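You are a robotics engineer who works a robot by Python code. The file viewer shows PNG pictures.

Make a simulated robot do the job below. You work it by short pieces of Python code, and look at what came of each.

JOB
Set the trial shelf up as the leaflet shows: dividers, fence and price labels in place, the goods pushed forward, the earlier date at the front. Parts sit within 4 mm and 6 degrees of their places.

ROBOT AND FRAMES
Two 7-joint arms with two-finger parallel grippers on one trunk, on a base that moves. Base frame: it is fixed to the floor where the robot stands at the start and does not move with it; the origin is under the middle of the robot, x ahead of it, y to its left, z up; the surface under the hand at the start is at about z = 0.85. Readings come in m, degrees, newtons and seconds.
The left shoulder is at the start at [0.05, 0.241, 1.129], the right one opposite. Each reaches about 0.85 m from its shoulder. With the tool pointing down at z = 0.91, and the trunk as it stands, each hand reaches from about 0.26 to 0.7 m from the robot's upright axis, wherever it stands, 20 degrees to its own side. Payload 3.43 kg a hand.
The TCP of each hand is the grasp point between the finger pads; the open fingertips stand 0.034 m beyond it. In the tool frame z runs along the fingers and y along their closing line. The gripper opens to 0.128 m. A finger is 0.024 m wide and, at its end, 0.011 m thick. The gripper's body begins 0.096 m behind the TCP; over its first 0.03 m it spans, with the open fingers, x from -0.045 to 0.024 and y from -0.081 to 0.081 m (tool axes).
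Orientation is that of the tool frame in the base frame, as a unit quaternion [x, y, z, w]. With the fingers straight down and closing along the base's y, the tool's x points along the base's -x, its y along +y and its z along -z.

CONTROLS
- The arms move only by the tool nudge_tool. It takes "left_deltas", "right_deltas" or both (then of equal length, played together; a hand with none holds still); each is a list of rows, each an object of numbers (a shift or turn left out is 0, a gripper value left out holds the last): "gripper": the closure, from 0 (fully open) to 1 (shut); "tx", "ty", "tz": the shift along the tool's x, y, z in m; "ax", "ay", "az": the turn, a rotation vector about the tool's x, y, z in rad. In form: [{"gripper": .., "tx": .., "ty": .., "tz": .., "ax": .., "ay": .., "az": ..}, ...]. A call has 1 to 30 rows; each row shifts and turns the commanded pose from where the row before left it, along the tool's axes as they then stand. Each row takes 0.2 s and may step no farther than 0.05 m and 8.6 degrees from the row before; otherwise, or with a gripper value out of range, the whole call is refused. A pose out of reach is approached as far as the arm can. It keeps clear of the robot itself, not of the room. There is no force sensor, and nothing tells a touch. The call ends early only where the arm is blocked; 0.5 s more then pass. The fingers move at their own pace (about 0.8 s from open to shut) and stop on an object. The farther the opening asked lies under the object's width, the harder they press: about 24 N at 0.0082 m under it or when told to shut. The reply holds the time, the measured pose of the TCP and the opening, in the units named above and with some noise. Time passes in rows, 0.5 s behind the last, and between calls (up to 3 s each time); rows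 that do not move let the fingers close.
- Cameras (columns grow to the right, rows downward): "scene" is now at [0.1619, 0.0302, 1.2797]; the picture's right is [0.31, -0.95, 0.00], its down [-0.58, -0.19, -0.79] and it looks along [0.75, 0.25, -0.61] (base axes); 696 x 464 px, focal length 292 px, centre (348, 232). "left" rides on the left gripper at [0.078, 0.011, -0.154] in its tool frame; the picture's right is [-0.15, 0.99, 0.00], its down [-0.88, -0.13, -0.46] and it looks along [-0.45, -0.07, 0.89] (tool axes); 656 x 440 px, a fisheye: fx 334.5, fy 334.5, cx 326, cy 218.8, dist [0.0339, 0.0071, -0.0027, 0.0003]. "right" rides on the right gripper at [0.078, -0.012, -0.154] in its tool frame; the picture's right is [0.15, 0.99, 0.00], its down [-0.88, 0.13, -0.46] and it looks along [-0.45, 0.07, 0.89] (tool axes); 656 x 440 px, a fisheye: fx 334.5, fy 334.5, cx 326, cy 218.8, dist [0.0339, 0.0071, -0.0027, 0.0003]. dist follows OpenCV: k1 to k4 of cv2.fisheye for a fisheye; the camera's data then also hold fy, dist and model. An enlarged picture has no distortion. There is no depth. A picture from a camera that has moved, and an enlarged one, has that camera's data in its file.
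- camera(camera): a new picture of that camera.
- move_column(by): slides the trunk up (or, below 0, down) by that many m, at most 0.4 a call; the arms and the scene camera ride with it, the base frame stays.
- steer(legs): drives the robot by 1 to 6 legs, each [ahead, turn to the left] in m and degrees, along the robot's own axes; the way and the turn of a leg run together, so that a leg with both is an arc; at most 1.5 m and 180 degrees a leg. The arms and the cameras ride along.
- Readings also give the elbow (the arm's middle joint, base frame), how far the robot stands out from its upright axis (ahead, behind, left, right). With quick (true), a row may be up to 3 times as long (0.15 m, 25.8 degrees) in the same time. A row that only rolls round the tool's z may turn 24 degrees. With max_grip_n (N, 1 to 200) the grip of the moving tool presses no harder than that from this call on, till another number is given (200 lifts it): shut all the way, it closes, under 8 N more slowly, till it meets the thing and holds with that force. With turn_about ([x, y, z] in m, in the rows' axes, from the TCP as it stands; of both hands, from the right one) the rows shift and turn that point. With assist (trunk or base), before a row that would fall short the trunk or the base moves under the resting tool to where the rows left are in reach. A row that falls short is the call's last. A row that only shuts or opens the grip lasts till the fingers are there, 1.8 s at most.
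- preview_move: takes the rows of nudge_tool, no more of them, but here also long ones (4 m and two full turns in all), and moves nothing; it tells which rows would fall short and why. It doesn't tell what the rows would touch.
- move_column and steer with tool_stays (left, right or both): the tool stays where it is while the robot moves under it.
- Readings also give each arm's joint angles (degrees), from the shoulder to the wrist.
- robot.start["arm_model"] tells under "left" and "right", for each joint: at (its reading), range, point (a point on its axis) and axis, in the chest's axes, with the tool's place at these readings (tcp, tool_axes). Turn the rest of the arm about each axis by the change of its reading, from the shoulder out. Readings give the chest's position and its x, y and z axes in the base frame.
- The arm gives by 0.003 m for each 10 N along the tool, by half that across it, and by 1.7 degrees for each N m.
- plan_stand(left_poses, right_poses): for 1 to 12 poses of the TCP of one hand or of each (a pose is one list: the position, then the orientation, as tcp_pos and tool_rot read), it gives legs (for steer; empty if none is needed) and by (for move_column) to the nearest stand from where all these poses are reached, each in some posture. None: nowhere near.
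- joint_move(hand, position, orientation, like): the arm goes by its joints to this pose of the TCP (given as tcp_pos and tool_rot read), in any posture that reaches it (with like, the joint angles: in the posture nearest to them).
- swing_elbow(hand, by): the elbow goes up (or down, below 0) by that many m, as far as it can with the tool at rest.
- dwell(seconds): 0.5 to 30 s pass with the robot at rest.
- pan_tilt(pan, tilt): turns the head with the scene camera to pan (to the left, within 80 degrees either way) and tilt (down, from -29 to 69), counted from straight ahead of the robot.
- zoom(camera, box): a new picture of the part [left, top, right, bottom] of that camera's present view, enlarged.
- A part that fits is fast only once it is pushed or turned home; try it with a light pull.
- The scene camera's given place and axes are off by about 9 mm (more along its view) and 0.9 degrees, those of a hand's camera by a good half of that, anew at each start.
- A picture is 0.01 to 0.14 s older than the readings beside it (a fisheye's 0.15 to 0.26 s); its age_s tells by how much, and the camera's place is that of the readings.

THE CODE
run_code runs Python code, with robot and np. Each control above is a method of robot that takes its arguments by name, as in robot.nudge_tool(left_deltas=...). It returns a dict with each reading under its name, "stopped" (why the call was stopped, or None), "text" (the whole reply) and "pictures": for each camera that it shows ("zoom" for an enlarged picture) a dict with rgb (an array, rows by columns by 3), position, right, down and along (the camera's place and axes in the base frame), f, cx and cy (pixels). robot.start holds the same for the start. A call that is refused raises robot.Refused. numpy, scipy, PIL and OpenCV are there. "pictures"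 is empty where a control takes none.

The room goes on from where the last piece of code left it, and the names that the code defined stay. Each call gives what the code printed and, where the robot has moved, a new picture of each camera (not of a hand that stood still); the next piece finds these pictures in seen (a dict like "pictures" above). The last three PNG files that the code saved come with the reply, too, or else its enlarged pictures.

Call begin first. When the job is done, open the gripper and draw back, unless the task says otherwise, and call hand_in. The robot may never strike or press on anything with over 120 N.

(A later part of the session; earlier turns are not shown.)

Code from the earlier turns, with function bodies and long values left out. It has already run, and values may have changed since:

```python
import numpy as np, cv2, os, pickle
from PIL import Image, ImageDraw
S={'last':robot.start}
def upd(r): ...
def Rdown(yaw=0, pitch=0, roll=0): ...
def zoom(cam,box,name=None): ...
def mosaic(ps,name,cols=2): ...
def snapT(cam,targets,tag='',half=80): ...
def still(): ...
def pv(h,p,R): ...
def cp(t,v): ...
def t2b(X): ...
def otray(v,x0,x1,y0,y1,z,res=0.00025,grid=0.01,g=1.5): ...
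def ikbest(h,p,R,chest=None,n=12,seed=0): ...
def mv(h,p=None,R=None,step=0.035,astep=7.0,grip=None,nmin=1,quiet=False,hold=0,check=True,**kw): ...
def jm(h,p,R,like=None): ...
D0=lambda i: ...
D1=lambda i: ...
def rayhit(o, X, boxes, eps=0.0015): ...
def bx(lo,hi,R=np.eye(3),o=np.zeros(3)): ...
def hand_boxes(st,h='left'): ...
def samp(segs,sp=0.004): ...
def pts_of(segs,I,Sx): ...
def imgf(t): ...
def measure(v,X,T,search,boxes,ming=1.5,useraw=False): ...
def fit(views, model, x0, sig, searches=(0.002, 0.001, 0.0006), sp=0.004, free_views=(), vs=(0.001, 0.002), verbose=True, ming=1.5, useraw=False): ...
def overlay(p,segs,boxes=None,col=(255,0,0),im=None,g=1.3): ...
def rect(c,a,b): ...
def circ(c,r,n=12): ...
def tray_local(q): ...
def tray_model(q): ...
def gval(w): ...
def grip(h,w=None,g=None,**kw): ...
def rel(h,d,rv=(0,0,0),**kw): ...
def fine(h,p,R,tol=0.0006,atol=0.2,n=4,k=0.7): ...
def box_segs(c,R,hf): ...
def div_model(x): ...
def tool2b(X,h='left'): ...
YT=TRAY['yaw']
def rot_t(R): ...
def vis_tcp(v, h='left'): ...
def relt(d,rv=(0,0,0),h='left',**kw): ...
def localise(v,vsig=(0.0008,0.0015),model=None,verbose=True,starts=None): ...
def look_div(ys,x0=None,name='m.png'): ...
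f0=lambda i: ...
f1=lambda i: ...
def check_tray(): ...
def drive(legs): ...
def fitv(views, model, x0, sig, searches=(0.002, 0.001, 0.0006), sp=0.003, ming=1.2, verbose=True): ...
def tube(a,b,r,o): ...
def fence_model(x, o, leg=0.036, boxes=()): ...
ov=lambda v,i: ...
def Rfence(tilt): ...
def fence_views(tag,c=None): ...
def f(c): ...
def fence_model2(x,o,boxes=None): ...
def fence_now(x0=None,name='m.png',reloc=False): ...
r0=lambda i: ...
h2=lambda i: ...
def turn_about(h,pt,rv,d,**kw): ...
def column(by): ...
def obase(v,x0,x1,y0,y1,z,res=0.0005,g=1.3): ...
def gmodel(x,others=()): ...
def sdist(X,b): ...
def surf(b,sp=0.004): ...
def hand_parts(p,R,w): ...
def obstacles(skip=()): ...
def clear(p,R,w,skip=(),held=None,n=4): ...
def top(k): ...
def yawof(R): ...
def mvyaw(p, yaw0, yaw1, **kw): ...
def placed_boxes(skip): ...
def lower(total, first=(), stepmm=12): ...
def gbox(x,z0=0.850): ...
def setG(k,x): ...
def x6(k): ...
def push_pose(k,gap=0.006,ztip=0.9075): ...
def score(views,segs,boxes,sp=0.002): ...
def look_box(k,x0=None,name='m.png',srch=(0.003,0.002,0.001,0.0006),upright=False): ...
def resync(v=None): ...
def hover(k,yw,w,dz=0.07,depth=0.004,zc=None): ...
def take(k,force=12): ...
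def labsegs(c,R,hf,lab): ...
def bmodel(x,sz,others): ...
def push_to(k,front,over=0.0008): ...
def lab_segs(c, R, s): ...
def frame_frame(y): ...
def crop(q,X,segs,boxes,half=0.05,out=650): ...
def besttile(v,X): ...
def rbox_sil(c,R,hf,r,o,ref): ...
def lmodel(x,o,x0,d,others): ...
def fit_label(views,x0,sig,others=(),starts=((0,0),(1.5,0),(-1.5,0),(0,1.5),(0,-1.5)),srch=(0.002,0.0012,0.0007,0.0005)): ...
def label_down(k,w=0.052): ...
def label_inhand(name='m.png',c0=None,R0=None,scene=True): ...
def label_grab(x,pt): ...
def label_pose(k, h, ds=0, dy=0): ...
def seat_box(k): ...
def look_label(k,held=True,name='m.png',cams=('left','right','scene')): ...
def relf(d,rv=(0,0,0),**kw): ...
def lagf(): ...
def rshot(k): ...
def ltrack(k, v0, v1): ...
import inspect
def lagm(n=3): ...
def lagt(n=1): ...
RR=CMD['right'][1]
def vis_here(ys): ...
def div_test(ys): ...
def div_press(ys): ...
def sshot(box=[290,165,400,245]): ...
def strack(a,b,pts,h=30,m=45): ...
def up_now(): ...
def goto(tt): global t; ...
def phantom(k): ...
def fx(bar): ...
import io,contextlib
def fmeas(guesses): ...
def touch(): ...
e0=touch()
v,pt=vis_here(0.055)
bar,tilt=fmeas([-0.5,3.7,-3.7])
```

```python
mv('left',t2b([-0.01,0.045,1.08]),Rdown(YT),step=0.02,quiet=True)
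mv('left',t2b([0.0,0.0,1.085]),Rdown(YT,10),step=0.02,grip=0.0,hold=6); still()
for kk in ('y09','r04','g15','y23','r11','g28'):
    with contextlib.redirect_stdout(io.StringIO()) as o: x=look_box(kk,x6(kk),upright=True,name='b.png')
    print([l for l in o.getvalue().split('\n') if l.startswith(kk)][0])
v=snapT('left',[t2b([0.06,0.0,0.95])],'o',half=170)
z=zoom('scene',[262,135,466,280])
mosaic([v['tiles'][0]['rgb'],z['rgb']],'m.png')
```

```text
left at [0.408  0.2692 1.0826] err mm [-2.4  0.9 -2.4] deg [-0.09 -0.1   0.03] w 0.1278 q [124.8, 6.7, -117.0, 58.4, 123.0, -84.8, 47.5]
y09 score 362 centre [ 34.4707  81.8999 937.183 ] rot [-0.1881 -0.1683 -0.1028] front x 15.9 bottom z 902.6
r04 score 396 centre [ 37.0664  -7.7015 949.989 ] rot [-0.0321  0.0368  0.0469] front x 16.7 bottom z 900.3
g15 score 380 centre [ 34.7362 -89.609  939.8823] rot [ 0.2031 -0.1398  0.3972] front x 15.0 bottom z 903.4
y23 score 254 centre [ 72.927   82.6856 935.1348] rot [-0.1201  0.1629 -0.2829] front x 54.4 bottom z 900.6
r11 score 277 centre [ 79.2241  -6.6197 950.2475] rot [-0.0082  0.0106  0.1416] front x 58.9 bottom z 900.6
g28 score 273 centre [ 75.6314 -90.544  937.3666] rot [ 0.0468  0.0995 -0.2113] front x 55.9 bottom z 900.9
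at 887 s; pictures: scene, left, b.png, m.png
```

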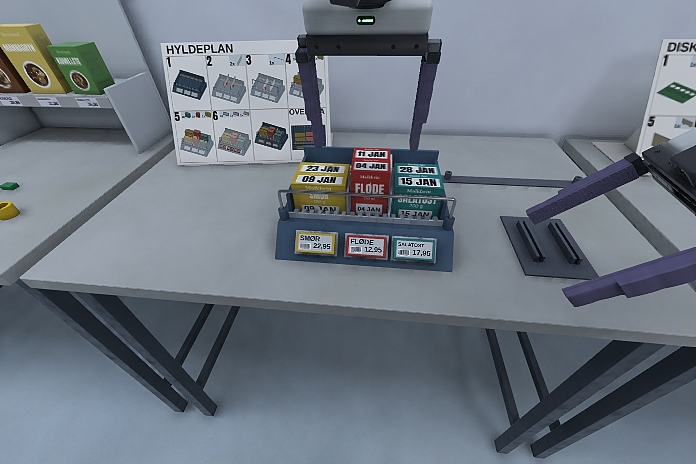

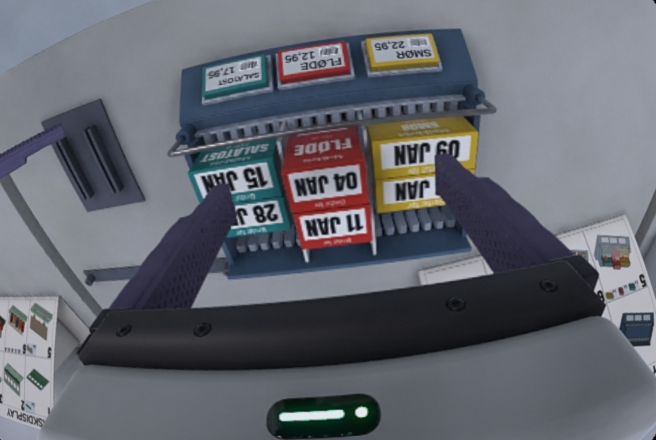

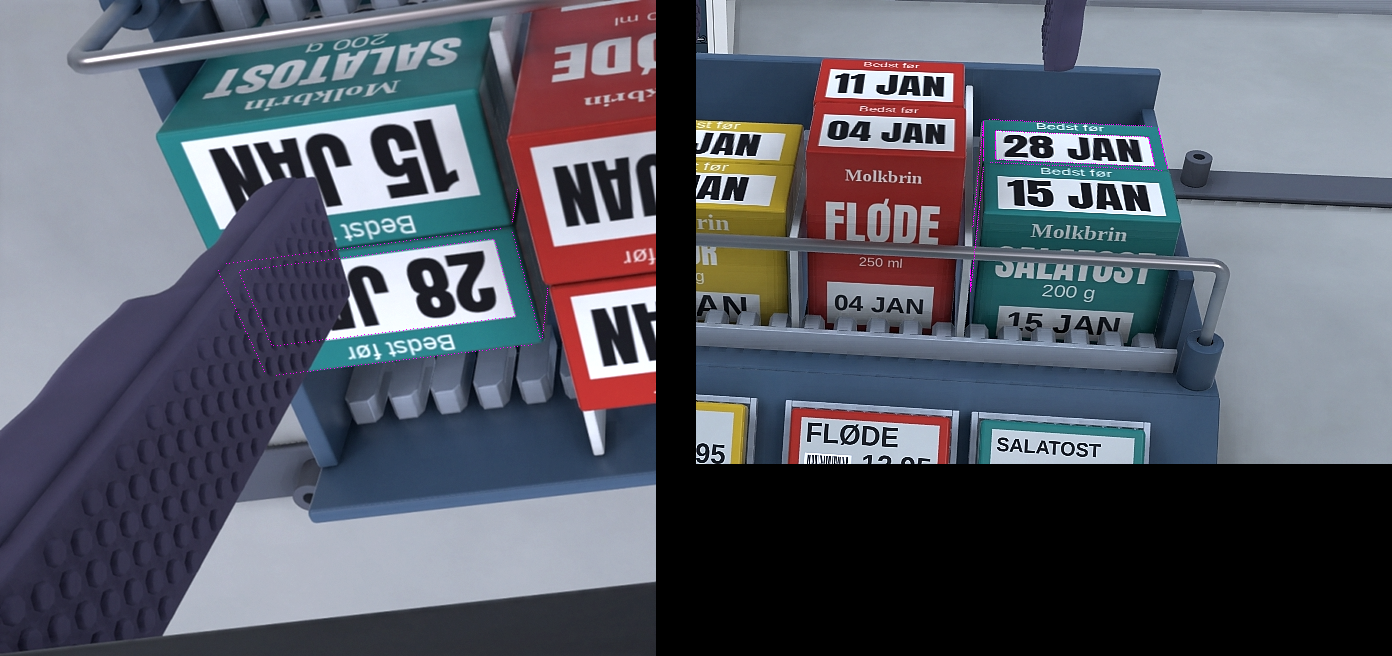

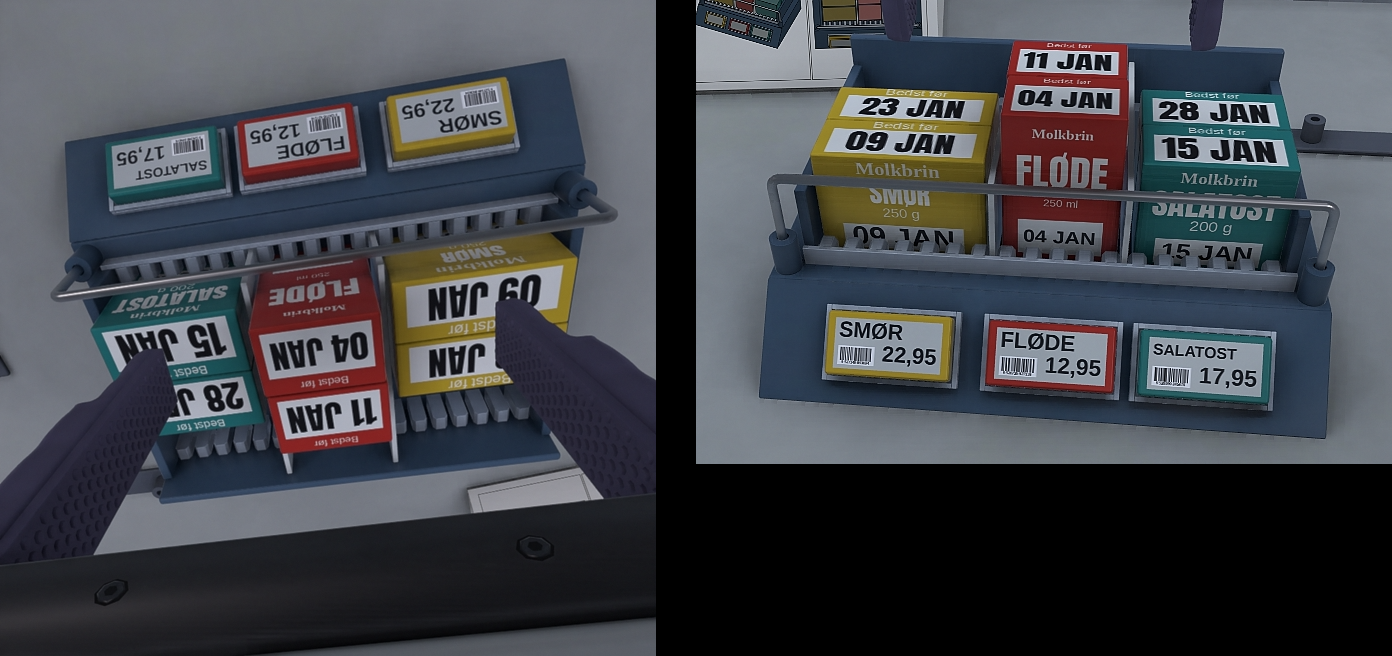

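```python
mv('left',[0.30,0.42,1.12],Rdown(YT,10),quiet=True)
Rs=Rdown(90+YT,55)
p=t2b([0.06,-0.29,1.02]); print(pv('right',p,Rs))
try:
    mv('right',p,Rs,hold=2)
except Exception as e:
    print(e); mv('right',[0.38,-0.03,1.03],Rs,hold=2)
still()
vr=snapT('right',[t2b([0.055,-0.13,0.965])],'r',half=75)
Image.fromarray(np.ascontiguousarray(vr['tiles'][0]['rgb'][::-1,::-1])).save('m.png')
```

```text
right hand would fall short: row 4 (row 4: the arm is stretched; short by 0.029 m and 2.0 degrees; no clear posture reaches the last pose from here; it does with the base 0.1 m ahead and 0.0 to the left; it does with the tool turned by [1.0, -17.0, -25.0] degrees about the base axes; with assist the robot looks for a place from which the rows are in reach)
right hand would fall short: row 4 (row 4: the arm is stretched; short by 0.029 m and 2.0 degrees; no clear posture reaches the last pose from here; it does with the base 0.1 m ahead and 0.0 to the left; it does with the tool turned by [1.0, -17.0, -25.0] degrees about the base axes; with assist the robot looks for a place from which the rows are in reach)
right at [ 0.3777 -0.0289  1.0316] err mm [-2.3  1.1  1.6] deg [0.11 0.4  0.85] w 0.1278 q [76.5, 46.0, -54.0, 61.5, 123.8, -96.2, -72.3]
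at 891 s; pictures: scene, right, left, m.png
```

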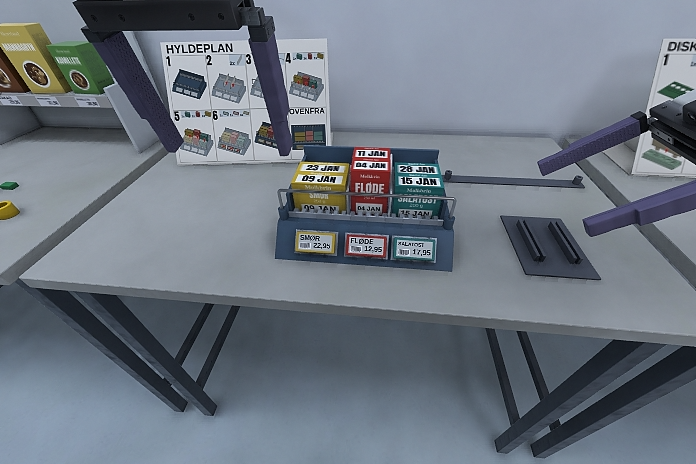

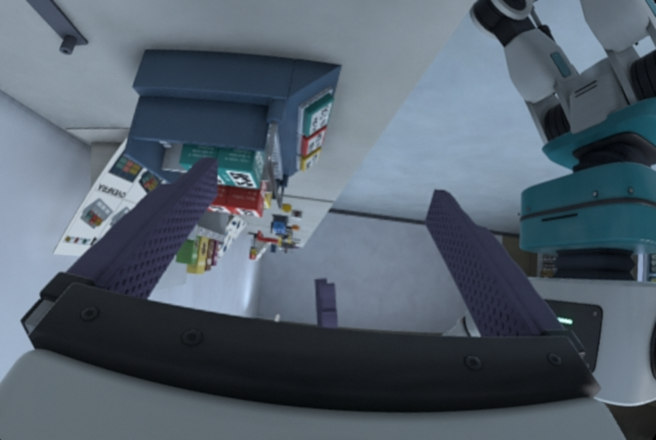

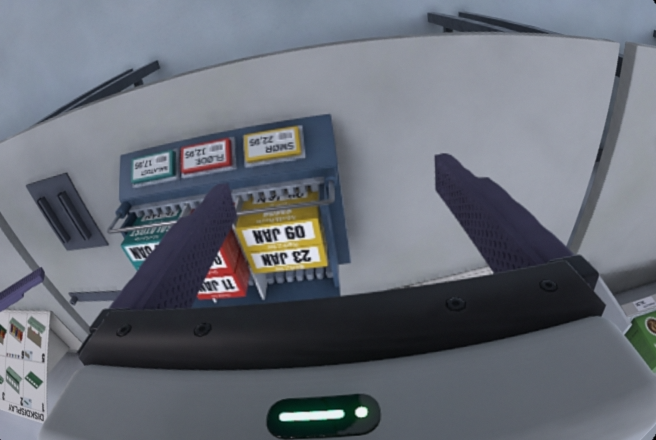

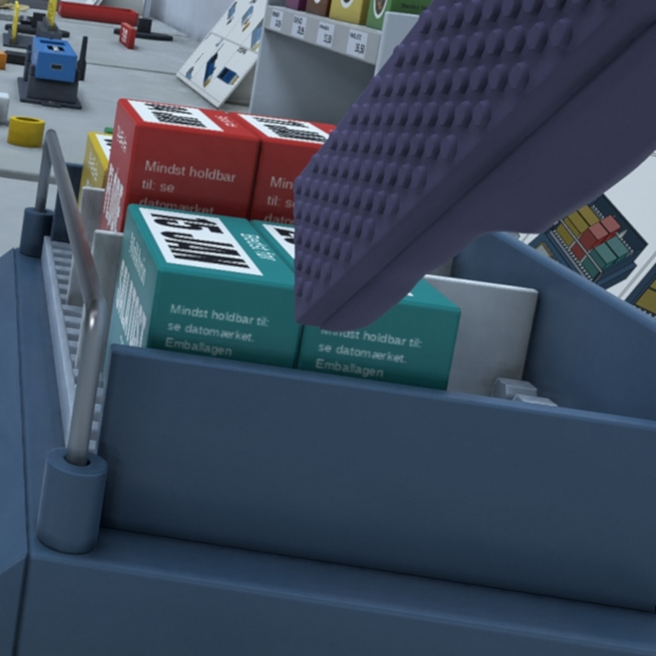

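```python
upd(robot.dwell(seconds=20))
bar,tilt=fmeas([0,3.7,-3.7])
mv('right',[0.17,-0.13,1.13],RR)
mv('left',[0.20,0.50,1.14],Rdown(YT,10))
upd(robot.dwell(seconds=10))
for kk in ('Ly','Lr','Lg'):
    with contextlib.redirect_stdout(io.StringIO()) as o: off,rot=look_label(kk,held=False,cams=('scene',),name='l.png')
    print(kk,off.round(2),rot.round(2))
vs=snapT('scene',[t2b([0,0.14,0.955]),t2b([0,-0.14,0.955]),t2b([-0.01,0,0.955])],'s',half=45); localise(vs,starts=[(0,0,0)])
ims=[]
for i in (0,1):
    q=cp(vs['tiles'][i],vs); ims.append(overlay(q,fence_model2(fx(0.0),q['position'])[0],g=1.3))
z=zoom('scene',[255,130,475,277]); z2=zoom('scene',[250,100,340,160])
mosaic(ims+[z['rgb'],z2['rgb']],'m.png')
print(S['last']['left_grip_width'],S['last']['right_grip_width'])
```

```text
fence bar [  0.56   0.28 963.1 ] rot [-0.04  0.65 -0.01] tips [ -0.1   0.3 -22.7] [ -0.2   0.2 -22.5] bad 0.4
right at [ 0.1704 -0.1331  1.1291] err mm [ 0.4 -3.1 -0.9] deg [0.23 0.26 0.63] w 0.1278 q [74.3, 85.8, -41.6, 100.1, 139.9, -103.0, -56.5]
left at [0.1977 0.4969 1.1372] err mm [-2.3 -3.1 -2.8] deg [-0.31 -0.46  0.01] w 0.1278 q [154.3, 60.9, -118.0, 113.1, 120.1, -99.7, 51.7]
Ly [-0.05  0.28 -0.52] [0.11 0.23 0.1 ]
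Lr [ 0.1   0.05 -0.01] [ 0.11 -1.17  0.02]
Lg [ 0.04 -0.1   0.01] [ 0.21 -0.49 -0.13]
loc scene score 270 n 581 med 0.15 [ 0.35 -0.41 -0.17] [0.04  0.042 0.014]
0.1278 0.1278
at 924 s; pictures: scene, right, left, l.png, m.png
```

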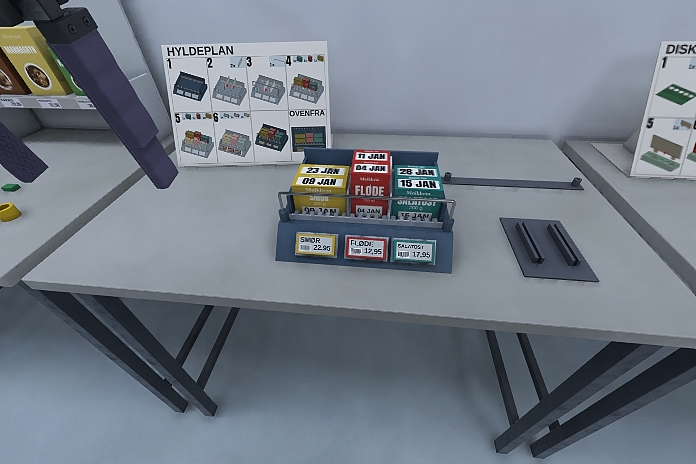

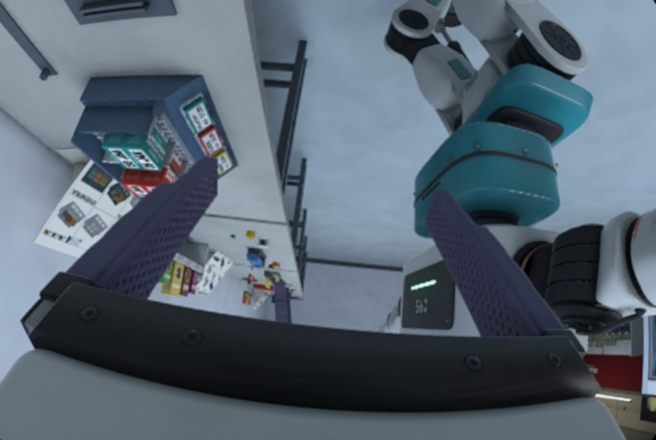

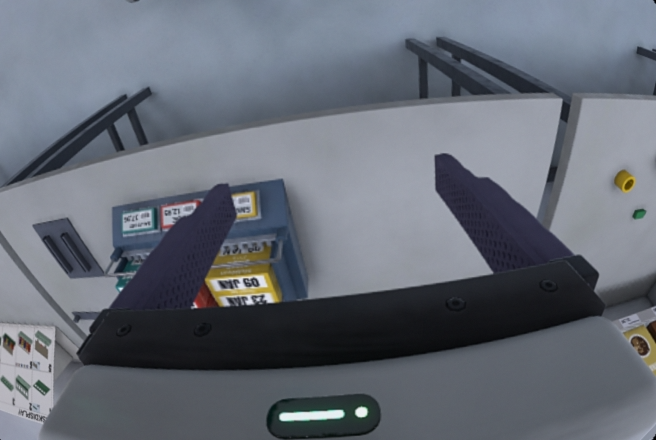

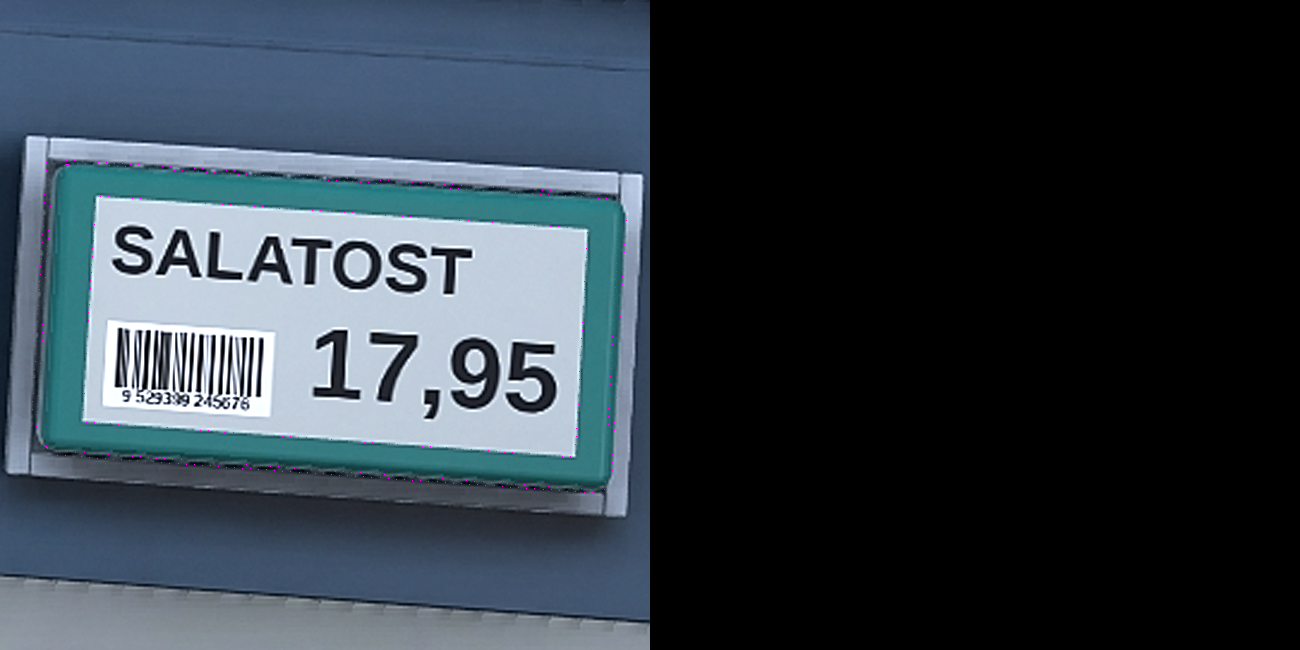

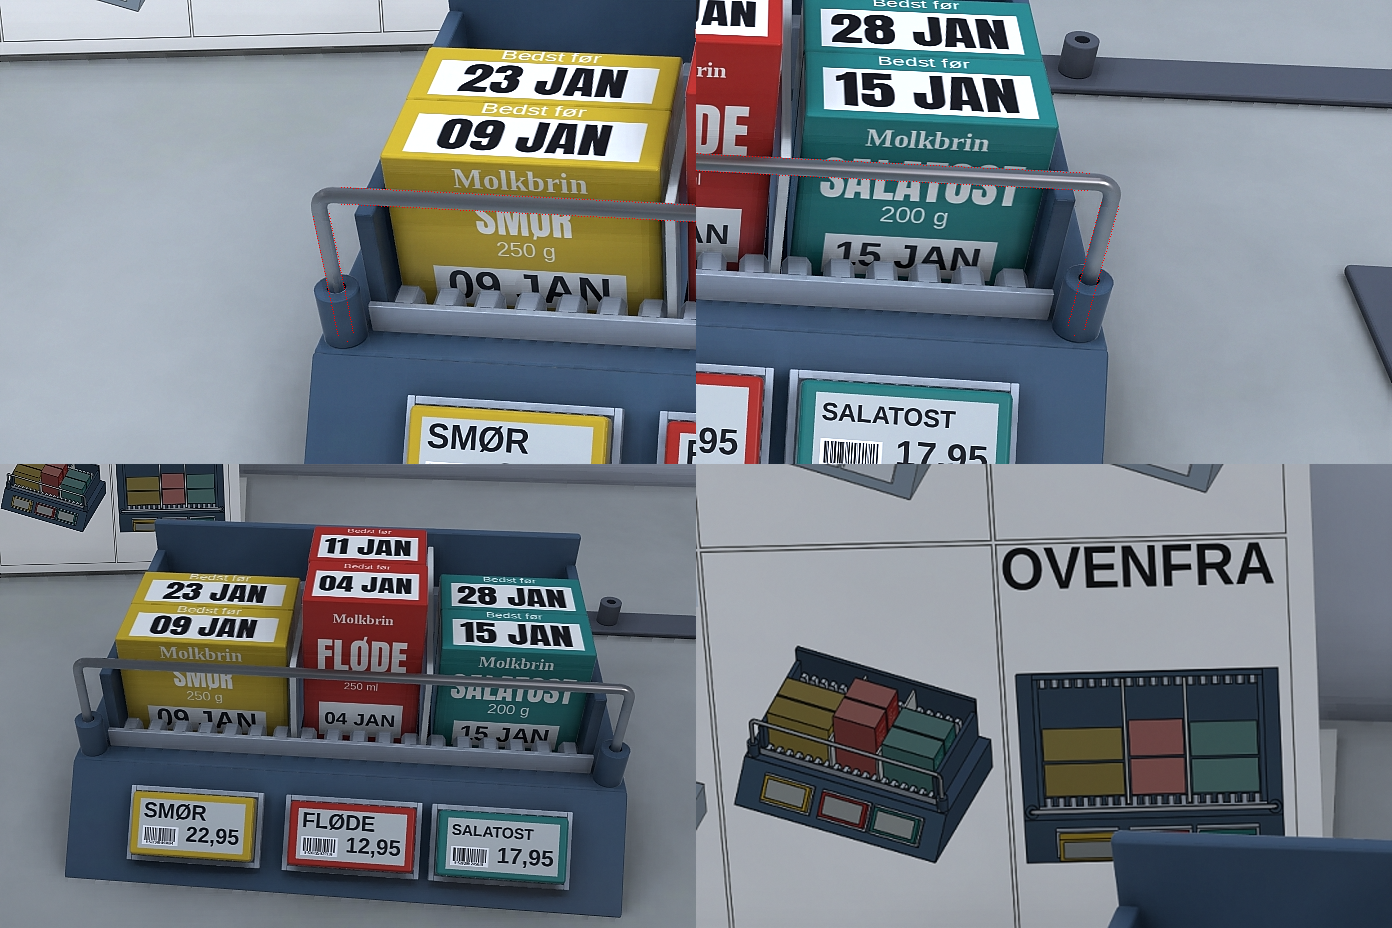

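Request:
hand_in()

```text
Handed in.
```

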